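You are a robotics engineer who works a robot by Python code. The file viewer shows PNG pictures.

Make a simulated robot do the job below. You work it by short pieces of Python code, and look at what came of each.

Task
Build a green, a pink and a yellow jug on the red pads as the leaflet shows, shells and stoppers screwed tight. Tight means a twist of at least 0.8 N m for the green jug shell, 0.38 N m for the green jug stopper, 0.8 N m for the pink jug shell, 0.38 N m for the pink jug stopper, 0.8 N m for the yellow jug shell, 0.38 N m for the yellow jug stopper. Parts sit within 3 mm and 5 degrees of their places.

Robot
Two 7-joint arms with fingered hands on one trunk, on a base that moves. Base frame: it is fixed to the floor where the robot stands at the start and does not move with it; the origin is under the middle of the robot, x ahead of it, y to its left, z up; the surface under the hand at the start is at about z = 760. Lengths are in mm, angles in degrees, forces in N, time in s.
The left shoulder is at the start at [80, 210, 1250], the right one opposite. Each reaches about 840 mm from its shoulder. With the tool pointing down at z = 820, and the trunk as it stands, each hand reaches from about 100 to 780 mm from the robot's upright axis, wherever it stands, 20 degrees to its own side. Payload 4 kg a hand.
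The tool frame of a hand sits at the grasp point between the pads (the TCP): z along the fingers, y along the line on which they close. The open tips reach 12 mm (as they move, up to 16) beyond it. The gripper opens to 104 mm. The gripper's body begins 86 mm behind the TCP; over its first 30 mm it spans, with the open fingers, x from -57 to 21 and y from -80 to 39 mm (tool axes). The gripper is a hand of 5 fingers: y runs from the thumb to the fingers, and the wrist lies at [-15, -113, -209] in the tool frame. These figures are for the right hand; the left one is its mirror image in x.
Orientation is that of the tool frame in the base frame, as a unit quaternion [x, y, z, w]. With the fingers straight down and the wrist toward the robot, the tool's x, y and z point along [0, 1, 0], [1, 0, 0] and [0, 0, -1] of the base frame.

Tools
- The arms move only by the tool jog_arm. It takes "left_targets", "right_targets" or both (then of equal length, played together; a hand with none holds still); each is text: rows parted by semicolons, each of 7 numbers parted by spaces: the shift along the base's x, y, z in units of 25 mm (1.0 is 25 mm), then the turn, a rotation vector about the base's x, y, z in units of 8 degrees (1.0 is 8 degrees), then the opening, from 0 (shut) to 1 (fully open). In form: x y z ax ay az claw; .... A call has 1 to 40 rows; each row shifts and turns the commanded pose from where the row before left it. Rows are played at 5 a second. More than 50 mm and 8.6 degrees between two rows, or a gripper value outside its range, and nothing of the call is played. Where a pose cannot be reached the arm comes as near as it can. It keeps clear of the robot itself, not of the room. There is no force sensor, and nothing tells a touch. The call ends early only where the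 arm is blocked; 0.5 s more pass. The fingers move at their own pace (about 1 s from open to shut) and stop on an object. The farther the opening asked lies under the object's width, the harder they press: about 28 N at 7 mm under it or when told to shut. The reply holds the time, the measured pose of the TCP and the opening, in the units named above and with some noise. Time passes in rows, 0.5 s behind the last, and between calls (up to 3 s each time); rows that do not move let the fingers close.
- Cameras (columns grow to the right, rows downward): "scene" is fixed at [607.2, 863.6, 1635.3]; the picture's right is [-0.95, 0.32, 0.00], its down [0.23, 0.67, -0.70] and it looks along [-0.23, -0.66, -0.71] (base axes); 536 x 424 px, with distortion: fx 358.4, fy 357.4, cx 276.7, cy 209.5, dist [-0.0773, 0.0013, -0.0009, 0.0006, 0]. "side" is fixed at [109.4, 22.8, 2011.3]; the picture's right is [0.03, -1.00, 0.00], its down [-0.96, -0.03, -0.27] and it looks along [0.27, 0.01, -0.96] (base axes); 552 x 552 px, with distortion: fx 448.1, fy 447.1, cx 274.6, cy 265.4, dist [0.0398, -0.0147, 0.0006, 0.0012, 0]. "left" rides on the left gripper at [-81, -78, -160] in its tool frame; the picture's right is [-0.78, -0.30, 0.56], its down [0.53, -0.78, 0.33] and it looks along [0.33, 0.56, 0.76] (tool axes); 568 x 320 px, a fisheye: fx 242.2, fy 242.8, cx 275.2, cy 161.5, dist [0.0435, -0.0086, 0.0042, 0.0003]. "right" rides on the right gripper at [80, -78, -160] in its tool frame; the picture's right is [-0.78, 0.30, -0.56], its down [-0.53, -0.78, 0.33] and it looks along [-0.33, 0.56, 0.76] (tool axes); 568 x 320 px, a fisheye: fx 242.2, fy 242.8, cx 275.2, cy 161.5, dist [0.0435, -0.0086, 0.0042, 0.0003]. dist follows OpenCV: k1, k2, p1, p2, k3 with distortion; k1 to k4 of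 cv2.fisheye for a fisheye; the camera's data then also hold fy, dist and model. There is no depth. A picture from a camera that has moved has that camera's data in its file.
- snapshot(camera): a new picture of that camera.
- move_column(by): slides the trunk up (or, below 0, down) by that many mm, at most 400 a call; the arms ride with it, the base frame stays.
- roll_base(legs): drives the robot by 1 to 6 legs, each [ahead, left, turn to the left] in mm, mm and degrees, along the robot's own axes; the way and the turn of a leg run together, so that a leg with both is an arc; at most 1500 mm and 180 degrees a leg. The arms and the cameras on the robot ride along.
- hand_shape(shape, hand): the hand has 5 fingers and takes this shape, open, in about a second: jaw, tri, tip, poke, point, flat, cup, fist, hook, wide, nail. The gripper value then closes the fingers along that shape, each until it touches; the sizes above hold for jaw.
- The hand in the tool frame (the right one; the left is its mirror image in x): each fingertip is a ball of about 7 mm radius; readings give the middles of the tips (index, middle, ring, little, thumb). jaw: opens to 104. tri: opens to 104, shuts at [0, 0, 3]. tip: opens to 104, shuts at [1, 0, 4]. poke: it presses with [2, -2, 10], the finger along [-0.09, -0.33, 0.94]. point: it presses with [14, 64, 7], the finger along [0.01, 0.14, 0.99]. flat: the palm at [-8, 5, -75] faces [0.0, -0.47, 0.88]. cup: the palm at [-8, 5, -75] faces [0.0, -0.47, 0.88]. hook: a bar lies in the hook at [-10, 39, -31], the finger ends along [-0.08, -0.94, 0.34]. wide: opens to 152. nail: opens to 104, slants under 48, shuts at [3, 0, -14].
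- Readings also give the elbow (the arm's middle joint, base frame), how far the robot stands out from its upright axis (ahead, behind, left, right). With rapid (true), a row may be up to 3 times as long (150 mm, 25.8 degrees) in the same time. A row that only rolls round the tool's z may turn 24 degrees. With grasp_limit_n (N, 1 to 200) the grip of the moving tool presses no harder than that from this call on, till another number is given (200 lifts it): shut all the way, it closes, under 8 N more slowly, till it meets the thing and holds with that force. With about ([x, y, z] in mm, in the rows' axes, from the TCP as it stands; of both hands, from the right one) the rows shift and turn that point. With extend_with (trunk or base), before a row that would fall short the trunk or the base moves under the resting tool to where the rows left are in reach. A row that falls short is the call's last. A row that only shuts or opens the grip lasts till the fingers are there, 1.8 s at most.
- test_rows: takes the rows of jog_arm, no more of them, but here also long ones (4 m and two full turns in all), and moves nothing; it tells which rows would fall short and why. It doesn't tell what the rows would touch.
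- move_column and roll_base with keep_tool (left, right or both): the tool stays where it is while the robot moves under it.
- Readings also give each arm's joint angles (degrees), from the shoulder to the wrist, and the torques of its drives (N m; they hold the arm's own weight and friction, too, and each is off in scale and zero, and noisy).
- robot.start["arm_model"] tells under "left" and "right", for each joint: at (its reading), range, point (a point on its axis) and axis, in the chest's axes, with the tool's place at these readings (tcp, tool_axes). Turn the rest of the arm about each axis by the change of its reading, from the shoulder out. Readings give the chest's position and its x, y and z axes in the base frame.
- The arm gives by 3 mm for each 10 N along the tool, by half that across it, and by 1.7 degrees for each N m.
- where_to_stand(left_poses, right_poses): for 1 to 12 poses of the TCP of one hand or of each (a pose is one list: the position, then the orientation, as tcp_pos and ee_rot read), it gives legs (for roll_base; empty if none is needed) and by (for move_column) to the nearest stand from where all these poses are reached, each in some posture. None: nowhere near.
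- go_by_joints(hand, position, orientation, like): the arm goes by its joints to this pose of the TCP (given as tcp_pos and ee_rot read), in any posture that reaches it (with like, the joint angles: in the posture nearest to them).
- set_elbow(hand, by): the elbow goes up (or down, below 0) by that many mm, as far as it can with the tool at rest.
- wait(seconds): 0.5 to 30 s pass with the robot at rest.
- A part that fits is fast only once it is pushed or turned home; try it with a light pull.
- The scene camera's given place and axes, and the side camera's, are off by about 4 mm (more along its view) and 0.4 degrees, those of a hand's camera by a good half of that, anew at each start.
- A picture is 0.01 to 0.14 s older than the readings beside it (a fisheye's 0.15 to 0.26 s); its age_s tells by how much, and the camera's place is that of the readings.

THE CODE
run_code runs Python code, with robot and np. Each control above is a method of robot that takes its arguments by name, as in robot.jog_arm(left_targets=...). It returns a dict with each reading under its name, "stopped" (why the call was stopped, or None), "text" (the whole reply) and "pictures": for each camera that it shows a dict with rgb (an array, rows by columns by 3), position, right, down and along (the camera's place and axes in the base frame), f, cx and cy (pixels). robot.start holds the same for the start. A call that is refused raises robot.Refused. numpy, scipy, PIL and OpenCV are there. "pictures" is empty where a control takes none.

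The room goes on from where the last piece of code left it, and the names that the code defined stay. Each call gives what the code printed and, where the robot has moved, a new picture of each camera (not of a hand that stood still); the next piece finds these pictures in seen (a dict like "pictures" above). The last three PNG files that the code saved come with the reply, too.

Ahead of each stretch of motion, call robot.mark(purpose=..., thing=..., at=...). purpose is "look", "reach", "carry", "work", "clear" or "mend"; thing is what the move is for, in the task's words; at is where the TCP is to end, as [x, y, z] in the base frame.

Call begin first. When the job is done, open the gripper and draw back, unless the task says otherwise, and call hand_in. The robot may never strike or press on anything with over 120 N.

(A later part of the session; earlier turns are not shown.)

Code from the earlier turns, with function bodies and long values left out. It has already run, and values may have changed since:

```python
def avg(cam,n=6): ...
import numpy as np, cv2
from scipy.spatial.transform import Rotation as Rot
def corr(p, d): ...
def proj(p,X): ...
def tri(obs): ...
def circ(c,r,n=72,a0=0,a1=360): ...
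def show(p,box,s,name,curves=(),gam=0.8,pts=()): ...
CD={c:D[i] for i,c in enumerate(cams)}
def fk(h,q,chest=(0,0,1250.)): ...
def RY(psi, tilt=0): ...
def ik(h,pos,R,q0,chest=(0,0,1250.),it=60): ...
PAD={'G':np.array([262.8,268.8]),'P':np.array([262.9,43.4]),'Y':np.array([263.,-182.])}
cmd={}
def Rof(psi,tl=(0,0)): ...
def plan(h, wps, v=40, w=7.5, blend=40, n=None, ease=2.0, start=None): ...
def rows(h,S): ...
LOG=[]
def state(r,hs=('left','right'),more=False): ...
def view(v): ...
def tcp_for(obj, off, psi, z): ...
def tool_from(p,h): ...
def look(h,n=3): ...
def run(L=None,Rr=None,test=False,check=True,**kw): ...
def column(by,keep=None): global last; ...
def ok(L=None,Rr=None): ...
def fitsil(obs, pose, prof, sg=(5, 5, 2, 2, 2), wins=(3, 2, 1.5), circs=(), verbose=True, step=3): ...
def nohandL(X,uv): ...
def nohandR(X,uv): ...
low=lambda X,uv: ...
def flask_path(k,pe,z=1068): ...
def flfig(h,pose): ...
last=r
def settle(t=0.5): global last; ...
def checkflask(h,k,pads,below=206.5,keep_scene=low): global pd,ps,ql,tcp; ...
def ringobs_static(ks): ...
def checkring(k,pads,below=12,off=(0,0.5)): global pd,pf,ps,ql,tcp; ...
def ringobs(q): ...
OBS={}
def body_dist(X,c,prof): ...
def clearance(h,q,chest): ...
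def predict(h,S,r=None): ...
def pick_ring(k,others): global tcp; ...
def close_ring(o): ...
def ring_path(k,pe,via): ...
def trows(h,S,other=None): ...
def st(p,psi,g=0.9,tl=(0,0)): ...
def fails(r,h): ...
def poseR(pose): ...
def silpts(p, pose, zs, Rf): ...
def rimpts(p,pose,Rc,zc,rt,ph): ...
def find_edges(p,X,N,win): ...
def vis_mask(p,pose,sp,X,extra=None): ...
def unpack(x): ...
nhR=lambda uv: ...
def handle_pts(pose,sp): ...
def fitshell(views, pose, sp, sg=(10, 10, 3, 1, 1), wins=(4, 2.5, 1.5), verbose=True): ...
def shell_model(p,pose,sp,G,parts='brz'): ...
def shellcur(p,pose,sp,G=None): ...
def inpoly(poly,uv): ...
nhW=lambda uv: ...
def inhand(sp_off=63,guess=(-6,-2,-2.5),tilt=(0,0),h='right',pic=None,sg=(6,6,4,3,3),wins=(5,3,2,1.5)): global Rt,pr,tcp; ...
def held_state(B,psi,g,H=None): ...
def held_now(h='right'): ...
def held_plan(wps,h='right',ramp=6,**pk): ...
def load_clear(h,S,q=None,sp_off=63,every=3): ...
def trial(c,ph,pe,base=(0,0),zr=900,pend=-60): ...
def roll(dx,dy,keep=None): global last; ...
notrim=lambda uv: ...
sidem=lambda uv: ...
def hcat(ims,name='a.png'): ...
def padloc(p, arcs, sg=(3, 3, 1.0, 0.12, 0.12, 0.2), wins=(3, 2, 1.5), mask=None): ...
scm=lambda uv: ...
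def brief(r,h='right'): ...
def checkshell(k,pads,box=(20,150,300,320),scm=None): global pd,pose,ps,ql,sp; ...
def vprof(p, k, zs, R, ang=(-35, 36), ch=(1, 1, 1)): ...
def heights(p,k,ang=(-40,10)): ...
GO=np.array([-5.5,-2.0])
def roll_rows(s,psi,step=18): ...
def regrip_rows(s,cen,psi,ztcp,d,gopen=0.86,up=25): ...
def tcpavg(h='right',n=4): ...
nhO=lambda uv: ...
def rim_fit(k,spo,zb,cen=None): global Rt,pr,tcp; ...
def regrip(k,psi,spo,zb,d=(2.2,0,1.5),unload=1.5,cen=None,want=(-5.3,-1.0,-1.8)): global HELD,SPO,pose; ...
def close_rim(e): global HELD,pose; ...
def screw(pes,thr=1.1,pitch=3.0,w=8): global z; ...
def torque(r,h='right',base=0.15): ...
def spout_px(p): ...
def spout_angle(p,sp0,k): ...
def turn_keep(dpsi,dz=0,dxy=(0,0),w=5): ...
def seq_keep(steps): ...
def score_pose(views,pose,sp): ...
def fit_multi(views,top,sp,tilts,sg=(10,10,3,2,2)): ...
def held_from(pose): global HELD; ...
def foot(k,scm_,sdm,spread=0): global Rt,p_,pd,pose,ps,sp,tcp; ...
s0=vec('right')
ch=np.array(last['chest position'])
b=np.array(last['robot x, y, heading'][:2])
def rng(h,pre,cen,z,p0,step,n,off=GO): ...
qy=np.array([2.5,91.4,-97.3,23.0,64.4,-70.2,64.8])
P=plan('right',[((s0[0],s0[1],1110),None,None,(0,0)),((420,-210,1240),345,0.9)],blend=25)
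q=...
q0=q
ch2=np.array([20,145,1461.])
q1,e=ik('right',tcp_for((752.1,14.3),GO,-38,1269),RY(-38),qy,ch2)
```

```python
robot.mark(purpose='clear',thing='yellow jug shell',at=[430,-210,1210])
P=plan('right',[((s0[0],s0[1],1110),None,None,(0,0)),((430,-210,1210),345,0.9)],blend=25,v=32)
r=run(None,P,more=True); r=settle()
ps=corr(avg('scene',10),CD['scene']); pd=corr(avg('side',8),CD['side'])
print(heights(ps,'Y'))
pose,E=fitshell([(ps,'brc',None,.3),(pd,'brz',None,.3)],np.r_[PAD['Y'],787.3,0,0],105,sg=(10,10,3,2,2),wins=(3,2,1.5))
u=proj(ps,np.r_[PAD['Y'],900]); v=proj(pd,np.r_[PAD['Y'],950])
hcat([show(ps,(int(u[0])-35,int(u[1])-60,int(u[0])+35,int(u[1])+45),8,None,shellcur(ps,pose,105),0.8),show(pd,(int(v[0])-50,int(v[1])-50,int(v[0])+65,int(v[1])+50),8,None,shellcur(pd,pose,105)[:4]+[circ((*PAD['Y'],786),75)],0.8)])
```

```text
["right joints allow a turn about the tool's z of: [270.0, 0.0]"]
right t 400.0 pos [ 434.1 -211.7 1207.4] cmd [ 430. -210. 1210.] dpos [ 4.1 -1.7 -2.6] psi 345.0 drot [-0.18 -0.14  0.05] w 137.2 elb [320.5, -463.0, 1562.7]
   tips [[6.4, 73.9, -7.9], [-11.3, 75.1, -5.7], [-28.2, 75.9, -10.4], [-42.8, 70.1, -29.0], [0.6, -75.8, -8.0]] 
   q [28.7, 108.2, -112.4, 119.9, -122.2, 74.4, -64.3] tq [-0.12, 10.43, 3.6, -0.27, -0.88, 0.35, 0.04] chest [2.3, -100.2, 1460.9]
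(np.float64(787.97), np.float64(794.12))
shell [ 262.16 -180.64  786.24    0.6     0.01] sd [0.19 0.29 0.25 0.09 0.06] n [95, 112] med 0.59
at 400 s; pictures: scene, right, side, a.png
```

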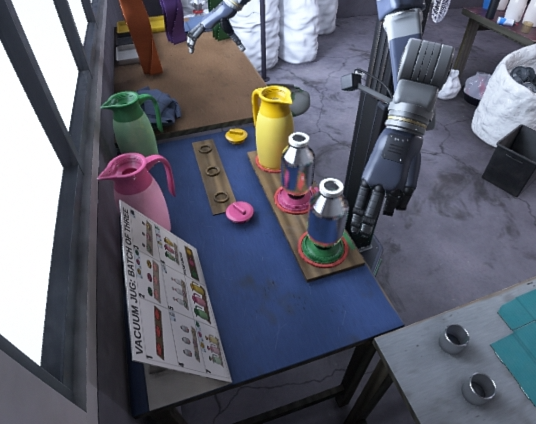

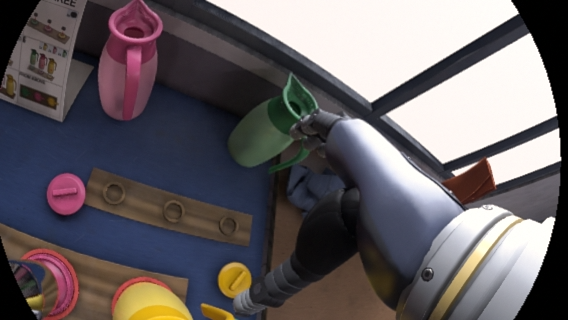

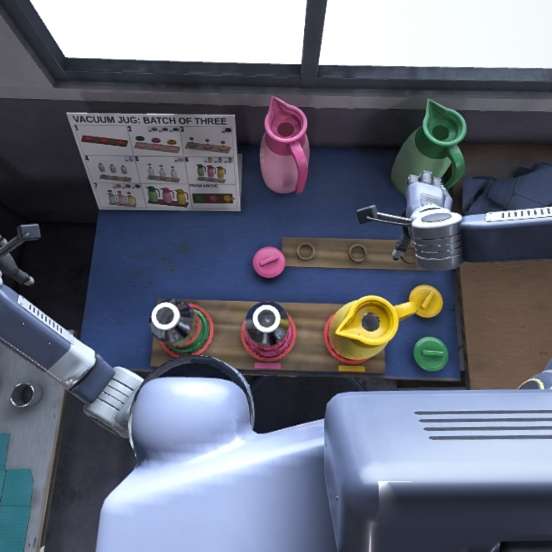

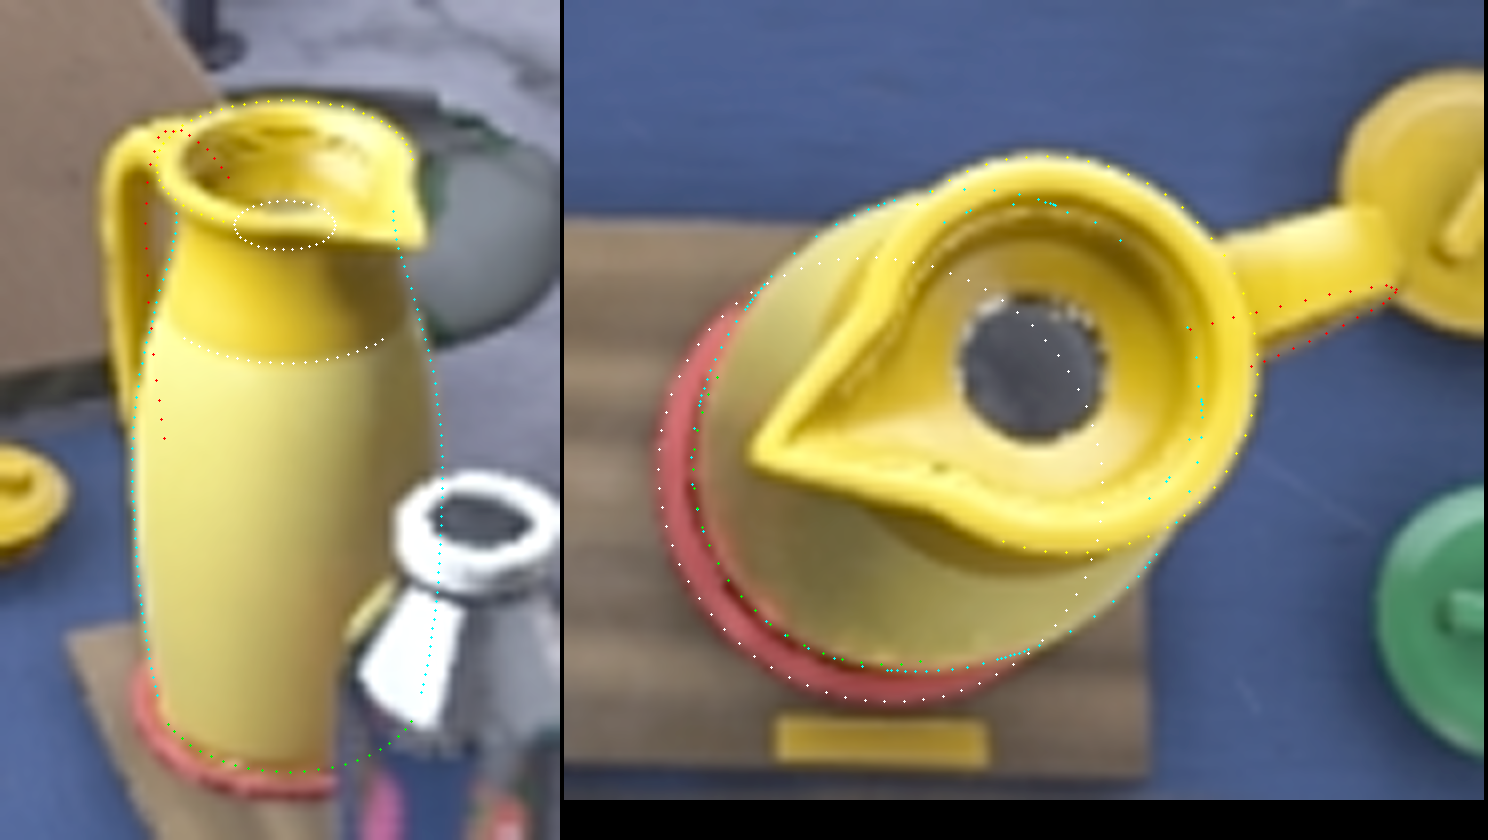

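```python
OBS['Y']=(PAD['Y'],np.array([[786,75],[800,66],[900,70],[990,58],[1040,48],[1055,55],[1064,55]]))
T=tcp_for((752.1-2,14.3),GO,-38,1269)
robot.mark(purpose='reach',thing='pink jug shell',at=[float(T[0]),float(T[1]),1030])
r=roll(14,248)
print(r['text'])
```

```text
base [   5.8 -102.7   -0.1] -> [ 13.2 144.2   0.3]
left t 403.6 pos [ 345.2  757.5 1206.1] cmd [ 335.   763.7 1202. ] dpos [10.2 -6.2  4.1] psi 45.0 drot [ 0.07  0.47 -0.18] w 81.6 elb [100.0, 521.9, 1216.9]
right t 403.6 pos [ 448.3   26.1 1207.3] cmd [ 437.4   36.9 1210. ] dpos [ 10.9 -10.8  -2.7] psi 345.0 drot [-0.09 -0.07  0.05] w 137.2 elb [332.1, -238.1, 1515.3]
t: 403.6
left_tcp_pos: [345.2, 757.5, 1206.1]
left_ee_rot: [0.384, 0.923, -0.001, -0.004]
left_grip_width: 81.6
left_shape: tri
left_fingertips: [[-9.1, 47.9, 3.2], [9.4, 47.6, 4.4], [24.2, -6.7, -54.8], [37.1, -7.9, -62.7], [-0.2, -49.8, 3.3]]
left_joint angles: [85.1, 38.2, -27.8, 95.0, 23.8, -91.1, -3.4]
left_joint torques: [-0.73, 12.09, 2.43, 4.3, 0.12, 0.97, -0.06]
left_elbow: [100.0, 521.9, 1216.9]
right_tcp_pos: [448.3, 26.1, 1207.3]
right_ee_rot: [0.793, 0.609, 0.0, 0.001]
right_grip_width: 137.2
right_shape: wide
right_fingertips: [[6.4, 73.9, -7.9], [-11.3, 75.1, -5.7], [-28.2, 75.9, -10.4], [-42.8, 70.1, -29.0], [0.6, -75.8, -8.0]]
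right_joint angles: [32.0, 99.2, -106.8, 119.9, -127.0, 81.7, -69.5]
right_joint torques: [-0.22, 10.24, 4.61, 0.38, -0.83, 0.33, 0.06]
right_elbow: [332.1, -238.1, 1515.3]
trunk travel left (down, up): [-837.0, 3.0]
robot x, y, heading: [13.2, 144.2, 0.3]
stands out: [519.0, 270.0, 679.0, 456.0]
chest position: [17.5, 139.3, 1462.8]
chest axes: [[1.0, -0.0003, -0.0016], [0.0003, 1.0, 0.0022], [0.0016, -0.0022, 1.0]]
at 404 s; pictures: scene, right, left, side
```

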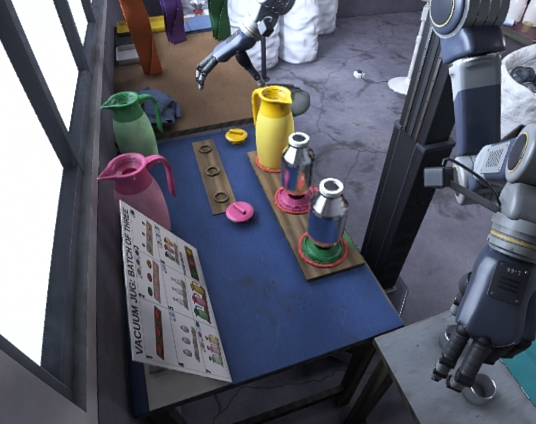

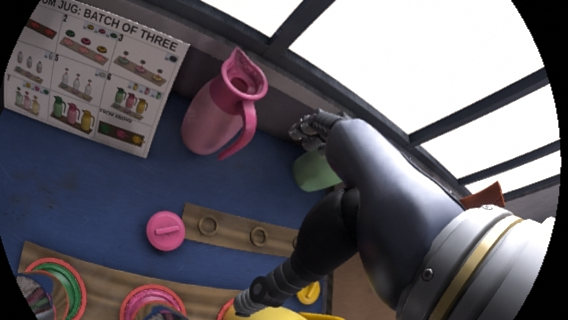

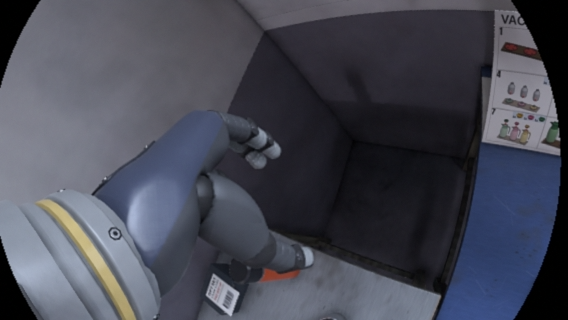

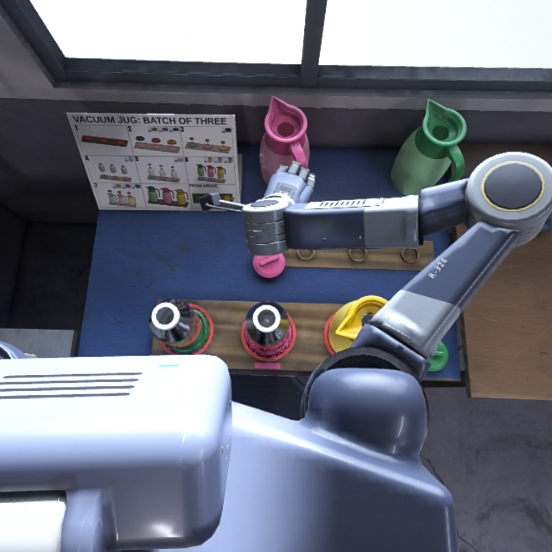

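```python
cmd['left']['p']=np.array([342.4,755.8,1202.])
ch2=np.array(last['chest position']); q0=np.array(last['right_joint angles'])
T=tcp_for((752.1-2,14.3),GO,-38,1269)
q1,e=ik('right',T,RY(-38),qy,ch2); print(q1,e)
mz=[]
for u in np.linspace(0,1,21):
    P_,R,pts,ax=fk('right',q0+(q1-q0)*u,ch2); tips=P_+np.array([[0,90,0],[0,-90,0],[-45,85,-15],[80,-78,-160]])@R.T; mz.append((tips[:,2].min(),tips[:,0].max()))
print(np.array(mz).round(0).T)
assert min(m[0] for m in mz)>1120
r=robot.go_by_joints(hand='right',position=[float(x) for x in T],orientation=[float(x) for x in Rot.from_matrix(RY(-38)).as_quat()],like=[float(x) for x in q1]); last=r
cmd['right'].update(p=T.copy(),psi=-38.,tl=np.zeros(2))
print(r['stopped']); state(r,['right'],True)
```

```text
[ -3.73  92.89 -97.62  22.26  64.06 -74.55  68.54] 0.0004459516791429903
[[1210. 1182. 1162. 1153. 1155. 1170. 1195. 1229. 1269. 1311. 1354. 1360. 1359. 1363. 1371. 1369. 1338. 1311. 1290. 1275. 1269.]
 [ 534.  522.  511.  501.  508.  536.  560.  578.  605.  659.  707.  745.  771.  817.  858.  888.  905.  906.  892.  865.  826.]]
None
right t 409.2 pos [ 756.2   16.9 1269.7] cmd [ 755.06   17.4  1269.  ] dpos [ 1.14 -0.5   0.7 ] psi -38.0 drot [-0.05 -0.15 -0.05] w 137.2 elb [394.9, -80.7, 1474.9]
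   tips [[5.8, 75.3, -7.3], [-11.3, 75.1, -5.7], [-26.8, 75.7, -10.3], [-43.0, 70.2, -30.1], [0.6, -75.8, -8.0]] 
   q [-1.2, 91.6, -90.3, 25.8, 56.8, -76.2, 68.9] tq [0.45, 17.72, 1.6, 0.72, -0.81, 0.27, -0.01] chest [18.8, 144.9, 1465.3]
at 409 s; pictures: scene, right, left, side
```

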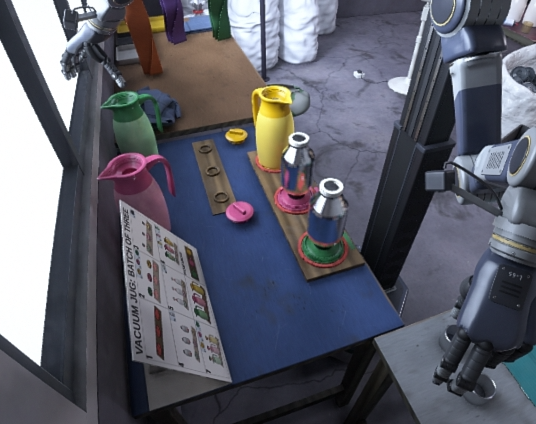

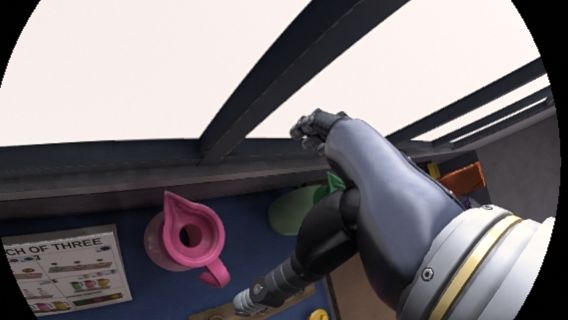

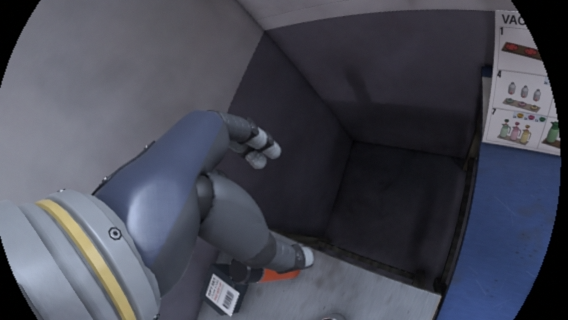

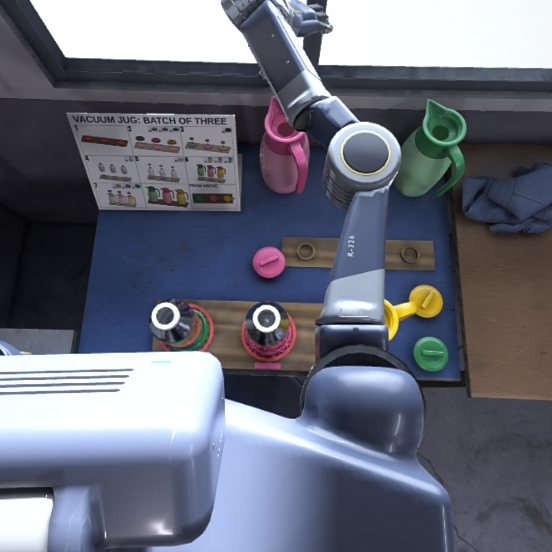

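```python
r=settle(); pr=look('right',5); tcp,Rt=tool_from(corr(pr,-CD['right']),'right')[:2]
pose,E=fitshell([(pr,'brnhc',nhO,.4)],np.r_[752.1,14.3,761,0,0],25,sg=(10,10,.5,.2,.2),wins=(4,2.5,1.5))
print(tcp, Rt.T@(pose[:3]+273.3*poseR(pose)[:,2]-tcp))
hcat([show(pr,(120,170,280,320),6,None,shellcur(pr,pose,25),0.8)])
print(tri([(ps,np.array([1363,1005])/3),(pd,np.array([65,985])/2.5)]))
```

```text
shell [752.6   13.44 760.47  -0.01  -0.03] sd [0.31 0.31 0.58 0.08 0.08] n [128] med 0.30
[ 755.58   16.05 1269.51] [ -3.53  -0.8  235.75]
(array([ 86.27, 651.06, 820.28]), [[-0.5, -0.1], [-0.4, 0.3]])
at 410 s; pictures: scene, side, a.png
```

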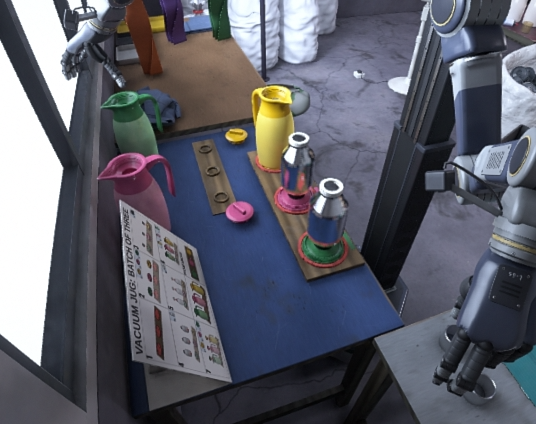

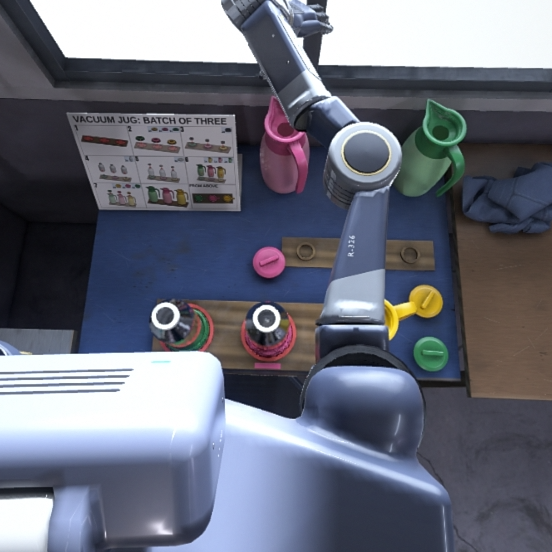

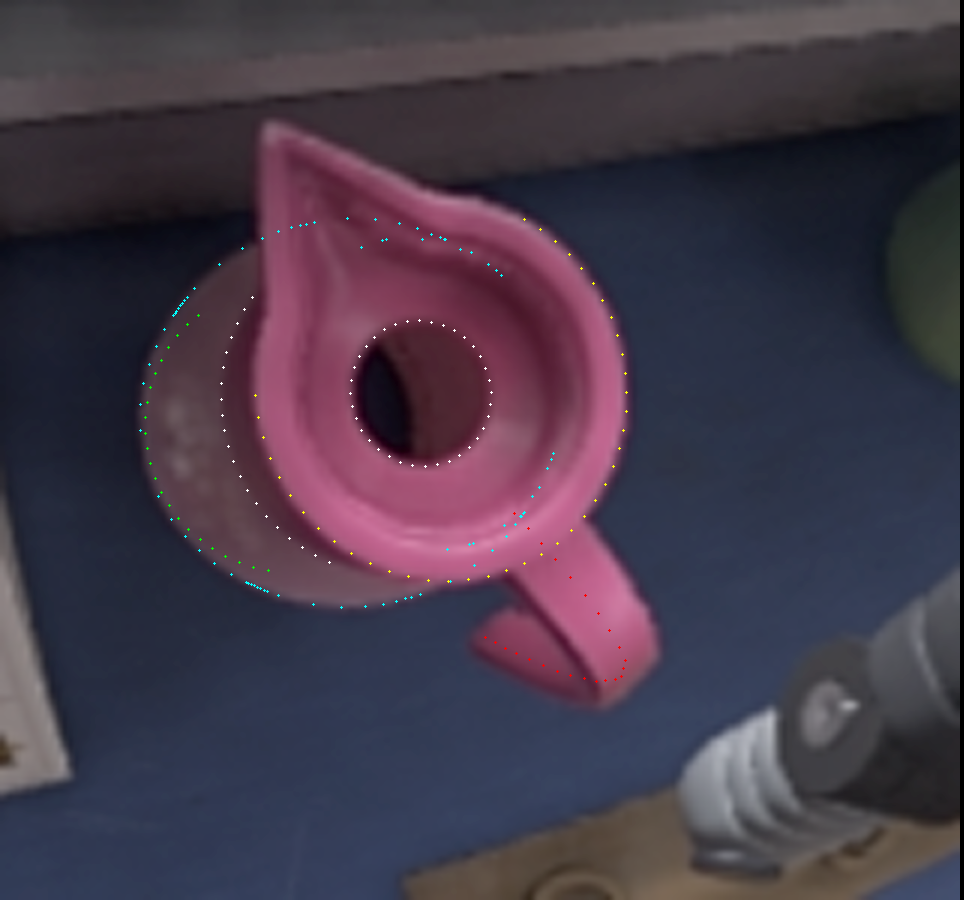

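```python
r=column(-225); r=settle()
SPO=63
pose,t_=rim_fit('P',63,760.8,cen=(752.5,13.6))
hcat([show(pr,(130,90,370,320),4,None,shellcur(pr,pose,25),0.8)])
```

```text
left t 413.0 pos [344.1 761.  977.9] cmd [342.4 755.8 977. ] dpos [1.7 5.2 0.9] psi 45.0 drot [-0.17  0.19 -0.03] w 81.6 elb [101.0, 521.9, 990.5]
right t 413.0 pos [ 754.3   17.6 1044.6] cmd [ 755.06   17.4  1044.  ] dpos [-0.76  0.2   0.6 ] psi -38.0 drot [-0.05 -0.15 -0.05] w 137.2 elb [392.9, -81.3, 1250.1]
chest [17.0, 144.9, 1239.6] [-612.0, 228.0]
shell [752.71  13.97 759.65   0.18  -0.05] sd [0.19 0.18 0.31 0.05 0.06] n [130] med 0.33
rim in tool [-4.1 -0.9 10.7]
at 414 s; pictures: scene, right, left, side, a.png
```

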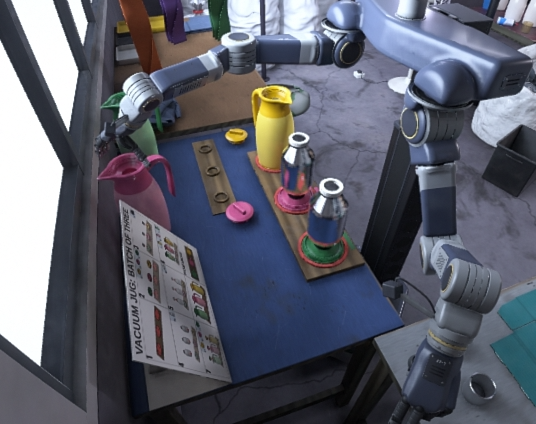

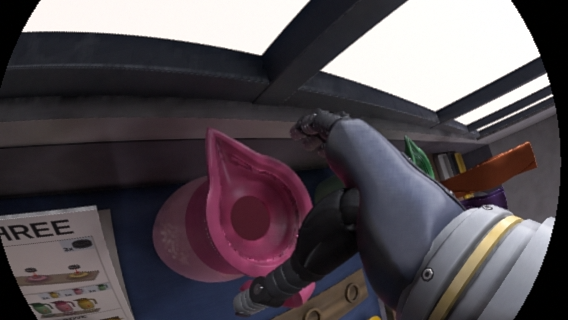

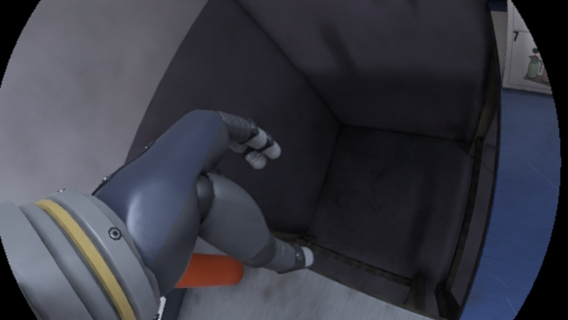

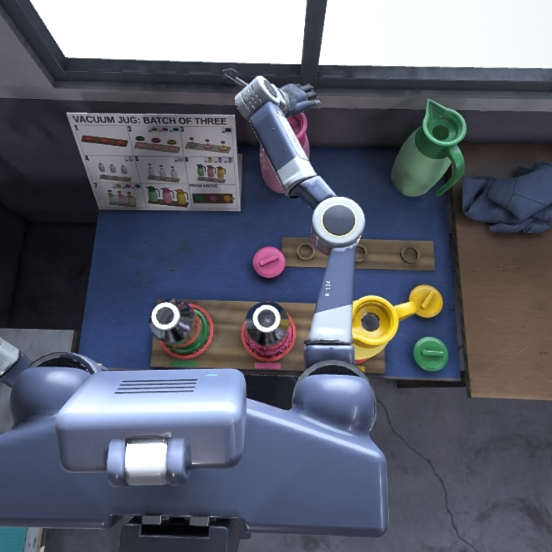

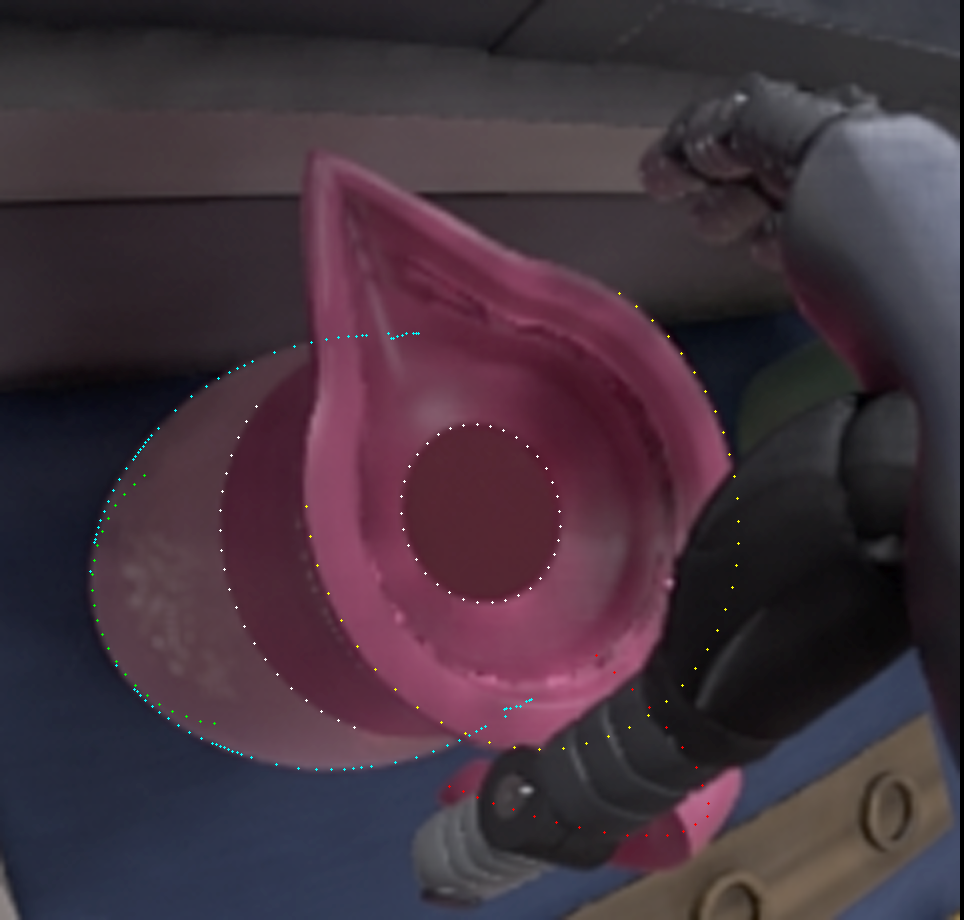

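```python
close_rim(t_-np.array([-5,-1,-2.5]))
print(last['right_fingertips'], pose)
```

```text
["right joints allow a turn about the tool's z of: [10.0, -80.0]"]
shell [751.51  15.4  762.51  -0.09  -0.61] sd [0.19 0.17 0.41 0.06 0.06] n [122] med 0.31
rim in tool [-5.51 -4.68 -2.79] bottom in tool [ -4.28   1.77 270.44]
t 415.7 Bz 760.3 psi -38.0 dpos [-1.6 -0.8  1.6] lag [0.52 0.51 0.05] w 93.0 tq [0.0, 16.48, 0.86, -0.18, -0.86, 0.31, -0.02] thumb [-0.2, -62.1, 1.5] idx [6.6, 47.9, 4.5]
held [754.44  13.6  760.32] tcp-cmd [-0.05 -0.73  2.19]
[[6.6, 47.9, 4.5], [-11.2, 49.1, 3.9], [-27.9, 47.1, 0.1], [-42.4, 42.3, -13.2], [-0.2, -62.1, 1.5]] [751.51  15.4  762.51  -0.09  -0.61]
at 416 s; pictures: scene, right, side, a.png
```

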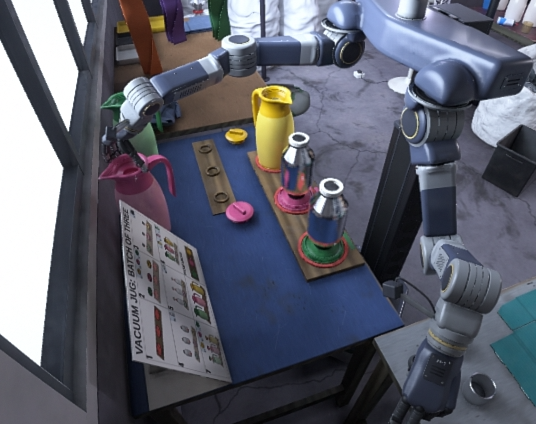

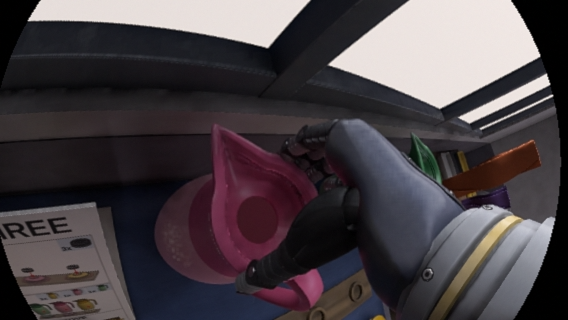

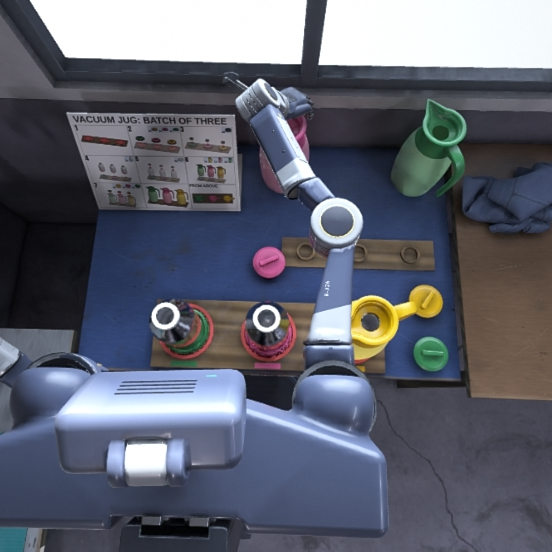

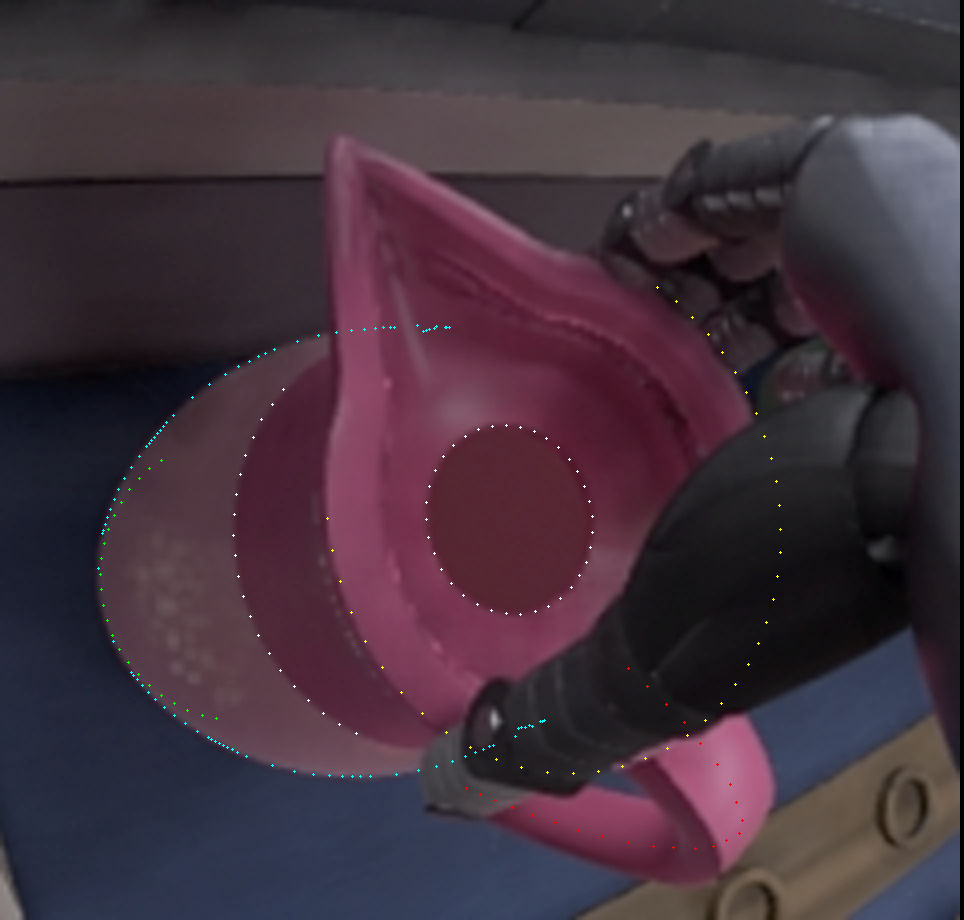

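```python
robot.mark(purpose='carry',thing='pink jug shell',at=[264,40,1075])
r=column(222); r=settle()
pose,t_,b_,a_=inhand(sp_off=SPO,guess=(-5.5,-4.7,-2.8),tilt=(0,0.01),sg=(6,6,1.5,2,2))
HELD=dict(bot=b_,a=a_); brief(r); print(a_,held_now())
hcat([show(pr,(130,90,370,320),4,None,shellcur(pr,pose,25),0.8)])
```

```text
left t 419.0 pos [ 346.1  762.6 1198.8] cmd [ 342.4  755.8 1199. ] dpos [ 3.7  6.8 -0.2] psi 45.0 drot [-0.19  0.45  0.08] w 81.6 elb [100.9, 521.9, 1210.8]
right t 419.0 pos [ 757.5   18.2 1252.2] cmd [ 755.69   18.06 1252.75] dpos [ 1.81  0.14 -0.55] psi -38.0 drot [0.1  0.05 0.05] w 93.0 elb [394.2, -76.7, 1468.0]
chest [18.8, 145.0, 1458.2] [-834.0, 6.0]
shell [763.26  14.69 981.2   -0.04  -2.54] sd [0.19 0.18 0.39 0.06 0.06] n [125] med 0.36
rim in tool [-5.73 -3.91 -1.65] bottom in tool [  1.42   6.04 271.37]
t 419.5 Bz 981.4 psi -38.0 dpos [ 0.1 -0.2 -0.3] lag [0.   0.   0.05] w 93.0 tq [-0.06, 20.14, 1.69, -0.26, -0.91, 0.41, -0.05] thumb [0.0, -61.2, 1.8] idx [6.4, 48.6, 3.4]
[-0.03 -0.04 -1.  ] [761.32  15.46 981.38]
at 419 s; pictures: scene, right, left, side, a.png
```

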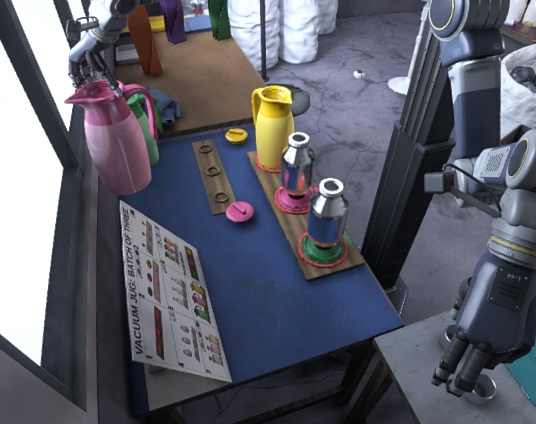

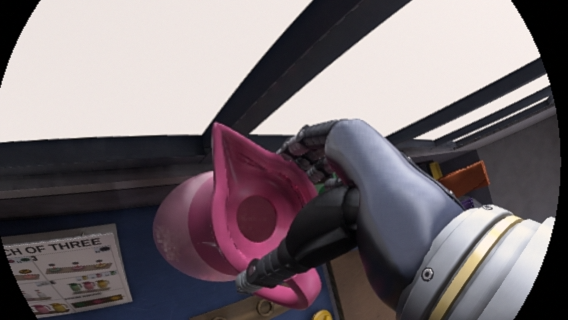

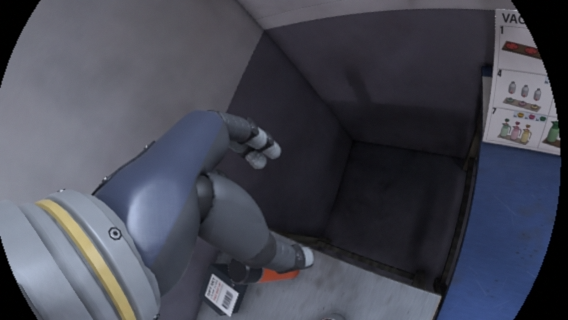

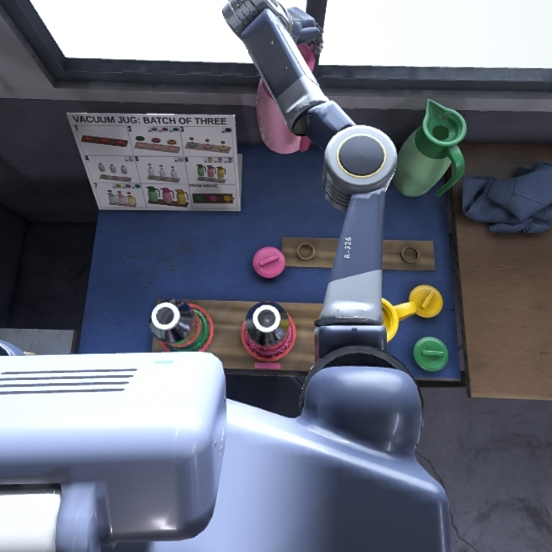

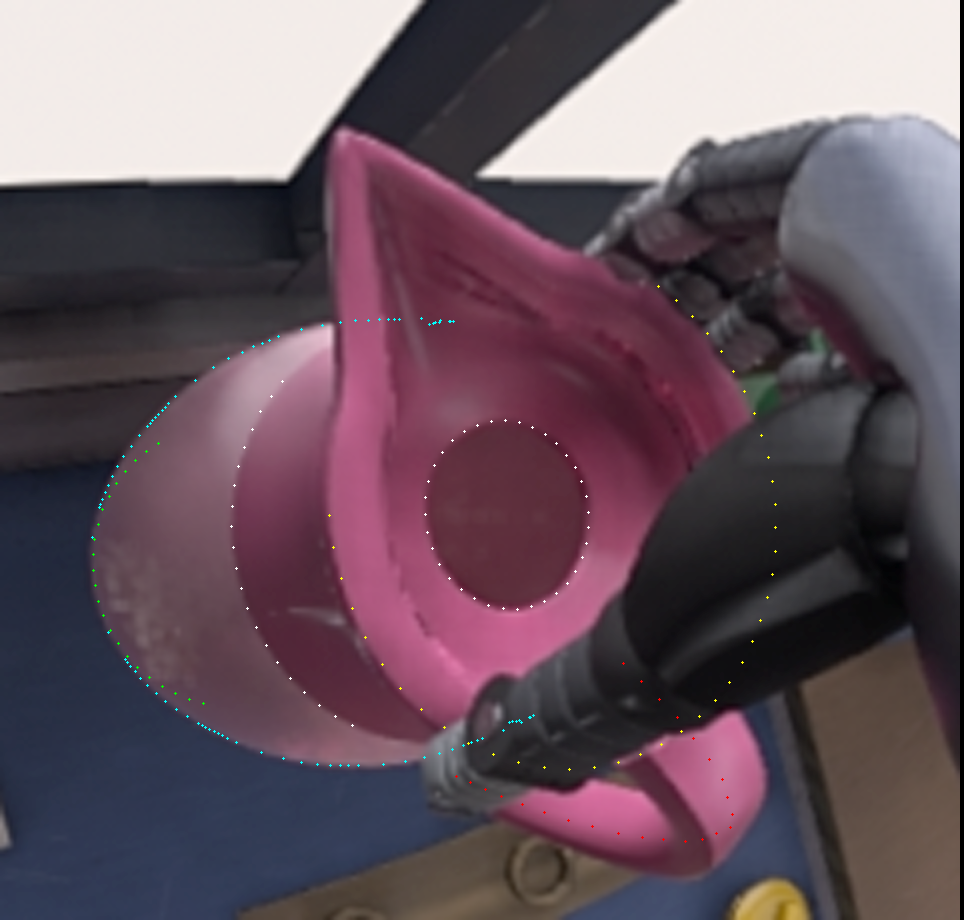

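```python
c0=np.array(last['chest position']); keepc={h:cmd[h]['p'].copy() for h in cmd}
r=roll(-15,-132); r=settle()
d=np.array(r['chest position'])-c0; d[2]=0; print(d)
for h in cmd: cmd[h]['p']=keepc[h]+d
state(r); B=held_now(); print(B)
for ps_ in (117,140,160,180):
    S=held_plan([((560,B[1]+20,1040),),((400,30,1055),ps_-10),((262,44,1055),ps_)])
    idx=np.unique(np.linspace(0,len(S)-1,30).round().astype(int)); S2=np.r_[S[idx],[held_state((262,44,z_),117+(ps_-117)*max(0,(z_-895)/160),0.55) for z_ in (1015,975,935,895,855,815,795)]]
    print(ps_,len(S),fails(trows('right',S2),'right'))
```

```text
base [ 13.2 144.6   0.3] -> [-1.7 12.1 -0.1]
left t 421.4 pos [ 331.1  622.8 1200.8] cmd [ 327.4  623.8 1199. ] dpos [ 3.7 -1.   1.8] psi 45.0 drot [-0.02  0.26 -0.18] w 81.6 elb [88.4, 391.1, 1211.0]
right t 421.4 pos [ 741.2 -123.2 1253.2] cmd [ 740.69 -113.94 1252.75] dpos [ 0.51 -9.26  0.45] psi -38.0 drot [ 0.15 -0.05 -0.2 ] w 92.7 elb [377.3, -215.5, 1467.2]
[ -16.2 -133.3    0. ]
left t 421.9 pos [ 331.3  625.8 1201.7] cmd [ 326.2  622.5 1199. ] dpos [5.1 3.3 2.7] psi 45.0 drot [-0.12  0.3  -0.18] w 81.6 elb [83.1, 389.9, 1208.8]
right t 421.9 pos [ 740.5 -120.1 1252.7] cmd [ 739.49 -115.24 1252.75] dpos [ 1.01 -4.86 -0.05] psi -38.0 drot [-0.1  -0.05 -0.15] w 92.7 elb [377.3, -215.5, 1467.2]
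[ 745.12 -117.84  981.38]
117 29 ([], '')
140 32 ([], '')
160 35 ([], '')
180 37 ([], '')
at 422 s; pictures: scene, right, left, side
```

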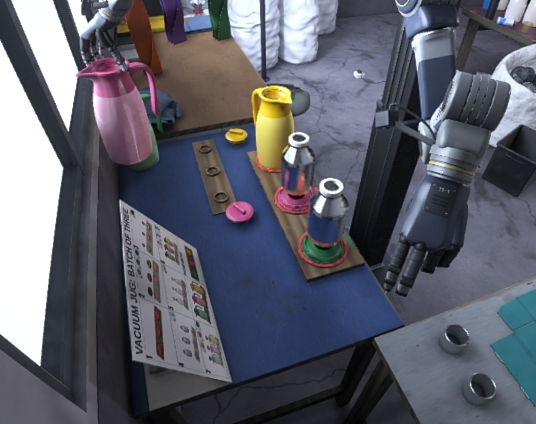

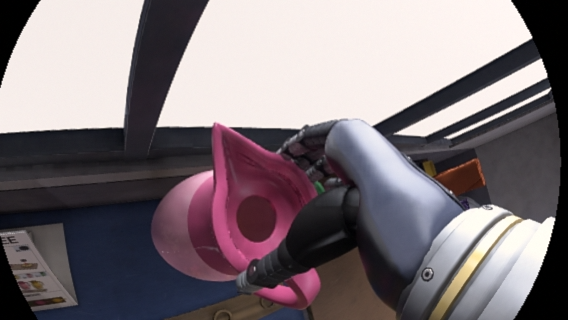

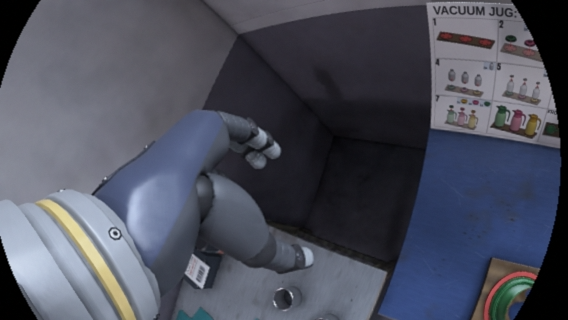

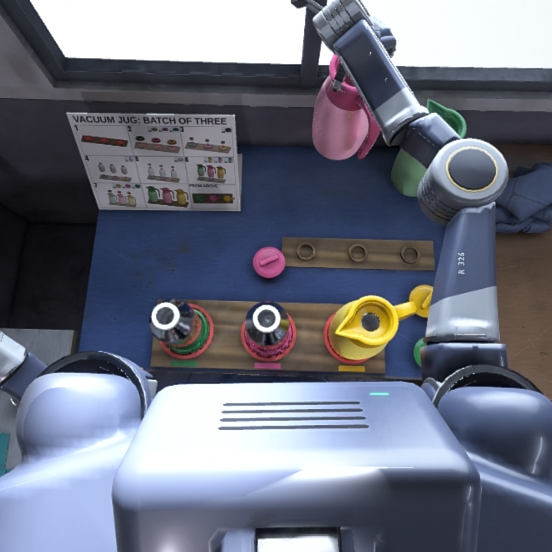

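```python
cmd['right']['p']=cmd['right']['p']+[-0.5,-4.5,0]; cmd['right']['psi']=-38.15
B=held_now()
S=held_plan([((560,B[1]+30,1040),30),((400,20,1055),100),((261,44.3,1055),117)],v=34,w=7)
q=load_clear('right',S)
D=np.array([held_state((261,44.3,z_),117,0.55) for z_ in (1015,975,935,895,855,815,795)]); q=load_clear('right',D,q,every=2)
idx=np.unique(np.linspace(0,len(S)-1,12).round().astype(int))
Tn=np.array([held_state((261,44.3,798),p_,0.55) for p_ in np.arange(102,-200,-15)])
A=np.r_[S[idx],D[[1,3,6]],Tn]; f,why=fails(trows('right',A),'right'); print(len(S),f,A[f[0],3] if f else None,why)
q=load_clear('right',Tn[:19],q,every=2)
```

```text
0 [ 736. -119. 1254.  -36.] elbow [ 380. -218. 1466.] clear 169 q [ -1.  91. -93.  27.  59. -75.  68.] e 0.000
3 [ 690. -109. 1270.  -18.] elbow [ 365. -293. 1477.] clear 169 q [ 14.  93. -91.  54.  62. -74.  61.] e 0.000
6 [ 636.  -98. 1288.    3.] elbow [ 342. -346. 1481.] clear 171 q [ 25.  95. -87.  72.  68. -70.  47.] e 0.000
9 [ 579.  -87. 1305.   24.] elbow [ 317. -384. 1479.] clear 170 q [ 34.  94. -83.  85.  76. -68.  30.] e 0.000
12 [ 526.  -63. 1314.   44.] elbow [ 307. -397. 1469.] clear 168 q [ 37.  93. -78.  92.  85. -68.  11.] e 0.000
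15 [ 477.  -30. 1319.   65.] elbow [ 312. -391. 1457.] clear 165 q [ 36.  91. -75.  95.  94. -70.  -6.] e 0.000
18 [ 428.    1. 1323.   86.] elbow [ 326. -373. 1448.] clear 161 q [ 31.  89. -73.  96. 102. -74. -21.] e 0.000
21 [ 353.   29. 1326.  105.] elbow [ 340. -350. 1443.] clear 159 q [ 26.  88. -71. 102. 108. -78. -29.] e 0.000
24 [ 262.   44. 1326.  116.] elbow [ 350. -331. 1446.] clear 160 q [ 22.  89. -70. 114. 110. -76. -23.] e 0.000
25 [ 254.   45. 1326.  117.] elbow [ 352. -328. 1447.] clear 161 q [ 22.  89. -70. 115. 110. -76. -23.] e 0.000
0 [ 254.   45. 1286.  117.] elbow [ 347. -334. 1425.] clear 164 q [ 23.  84. -77. 117. 104. -72. -25.] e 0.000
2 [ 254.   45. 1206.  117.] elbow [ 333. -342. 1382.] clear 171 q [ 25.  75. -90. 117.  92. -65. -29.] e 0.000
4 [ 254.   45. 1126.  117.] elbow [ 316. -345. 1343.] clear 178 q [  28.   67. -103.  112.   82.  -57.  -36.] e 0.000
6 [ 254.   45. 1066.  117.] elbow [ 303. -343. 1317.] clear 184 q [  29.   60. -111.  106.   77.  -51.  -41.] e 0.000
26 [34, 35] -183.0 (row 35: joint 2, 7 at its end (1 is at the shoulder); short by 2.0 mm and 11.0 degrees; a
0 [ 255.   47. 1069.  102.] elbow [ 288. -354. 1305.] clear 183 q [  33.   58. -113.  111.   61.  -50.  -19.] e 0.000
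2 [ 257.   50. 1069.   72.] elbow [ 229. -352. 1246.] clear 172 q [  41.   43. -117.  118.   27.  -61.   17.] e 0.000
4 [ 260.   51. 1069.   42.] elbow [ 173. -314. 1196.] clear 158 q [  44.   27. -121.  119.   -1.  -78.   42.] e 0.000
6 [ 264.   51. 1069.   12.] elbow [ 111. -252. 1163.] clear 134 q [  42.    9. -118.  114.  -24.  -95.   59.] e 0.000
8 [ 266.   49. 1069.  -18.] elbow [  24. -167. 1165.] clear 125 q [  47.  -13. -112.  105.  -48. -101.   69.] e 0.000
10 [ 268.   45. 1069.  -48.] elbow [  -9.  -89. 1193.] clear 127 q [  59.  -29. -111.   94.  -64. -106.   86.] e 0.000
12 [ 267.   42. 1069.  -78.] elbow [  -4.  -29. 1225.] clear 132 q [  70.  -40. -109.   85.  -71. -113.  107.] e 0.000
14 [ 265.   39. 1069. -108.] elbow [  13.   24. 1269.] clear 146 q [  78.  -52.  -99.   79.  -76. -115.  128.] e 0.000
16 [ 262.   38. 1069. -138.] elbow [  40.   57. 1307.] clear 157 q [  86.  -60.  -89.   78.  -76. -115.  150.] e 0.000
18 [ 258.   38. 1069. -168.] elbow [  63.   72. 1331.] clear 163 q [  91.  -64.  -82.   82.  -70. -114.  170.] e 0.000
at 422 s; pictures: scene, side
```

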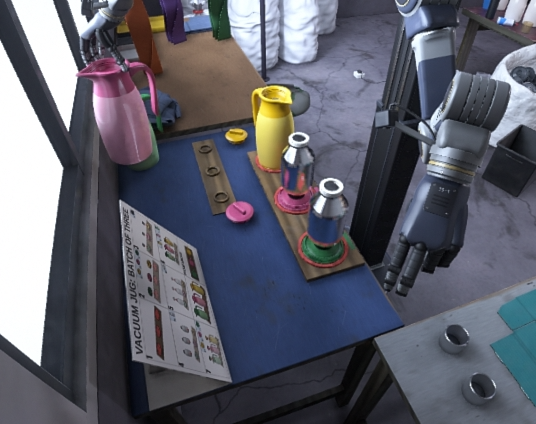

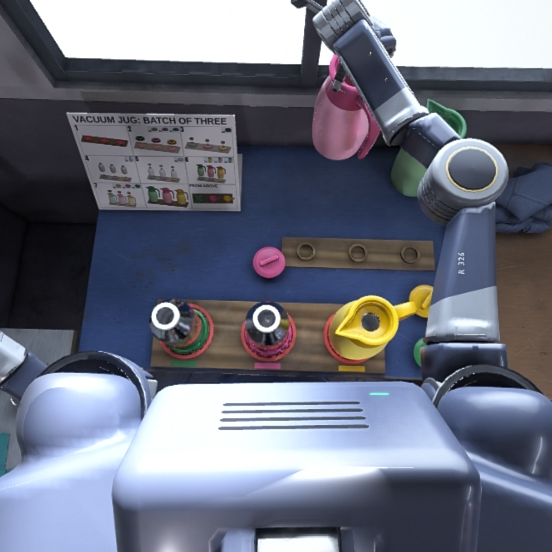

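```python
r=run(None,S,more=True); r=settle()
pose,t_,b_,a_=inhand(sp_off=SPO,guess=HELD['bot']+273.3*HELD['a'],tilt=HELD['a'][:2],sg=(6,6,1.5,2,2))
print('old',HELD,'tcp-cmd',tcp-cmd['right']['p'])
ps=corr(avg('scene',6),CD['scene']); sp=cmd['right']['psi']+SPO
u=proj(ps,np.r_[PAD['P'],1100])
hcat([show(pr,(100,90,370,320),4,None,shellcur(pr,pose,sp)+[circ((*PAD['G'],786),75),circ((*PAD['Y'],786),75)],0.8),show(ps,(int(u[0])-50,int(u[1])-90,int(u[0])+50,int(u[1])+90),5,None,shellcur(ps,pose,sp),0.8)])
```

```text
["right joints allow a turn about the tool's z of: [60.0, -120.0]"]
right t 428.2 pos [ 254.4   49.1 1325.8] cmd [ 254.19   45.15 1326.36] dpos [ 0.21  3.95 -0.56] psi 117.0 drot [-0.42  0.13 -0.05] w 91.4 elb [354.5, -324.4, 1442.6]
   tips [[6.2, 47.4, 2.9], [-10.8, 48.8, 3.7], [-27.0, 46.8, 0.8], [-43.0, 42.1, -13.1], [0.2, -62.4, 0.7]] 
   q [20.2, 89.3, -69.2, 114.0, 109.8, -76.6, -21.9] tq [0.38, 9.26, 5.14, -0.77, 0.43, 0.97, -0.06] chest [2.7, 10.1, 1454.7]
shell [ 252.12   41.46 1055.31   -0.77    2.4 ] sd [0.2  0.19 0.36 0.06 0.06] n [126] med 0.48
rim in tool [-6.19 -5.64 -1.93] bottom in tool [ 11.12   7.9  270.48]
old {'bot': array([  1.42,   6.04, 271.37]), 'a': array([-0.03, -0.04, -1.  ])} tcp-cmd [ 1.38  2.13 -0.3 ]
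at 429 s; pictures: scene, right, side, a.png
```

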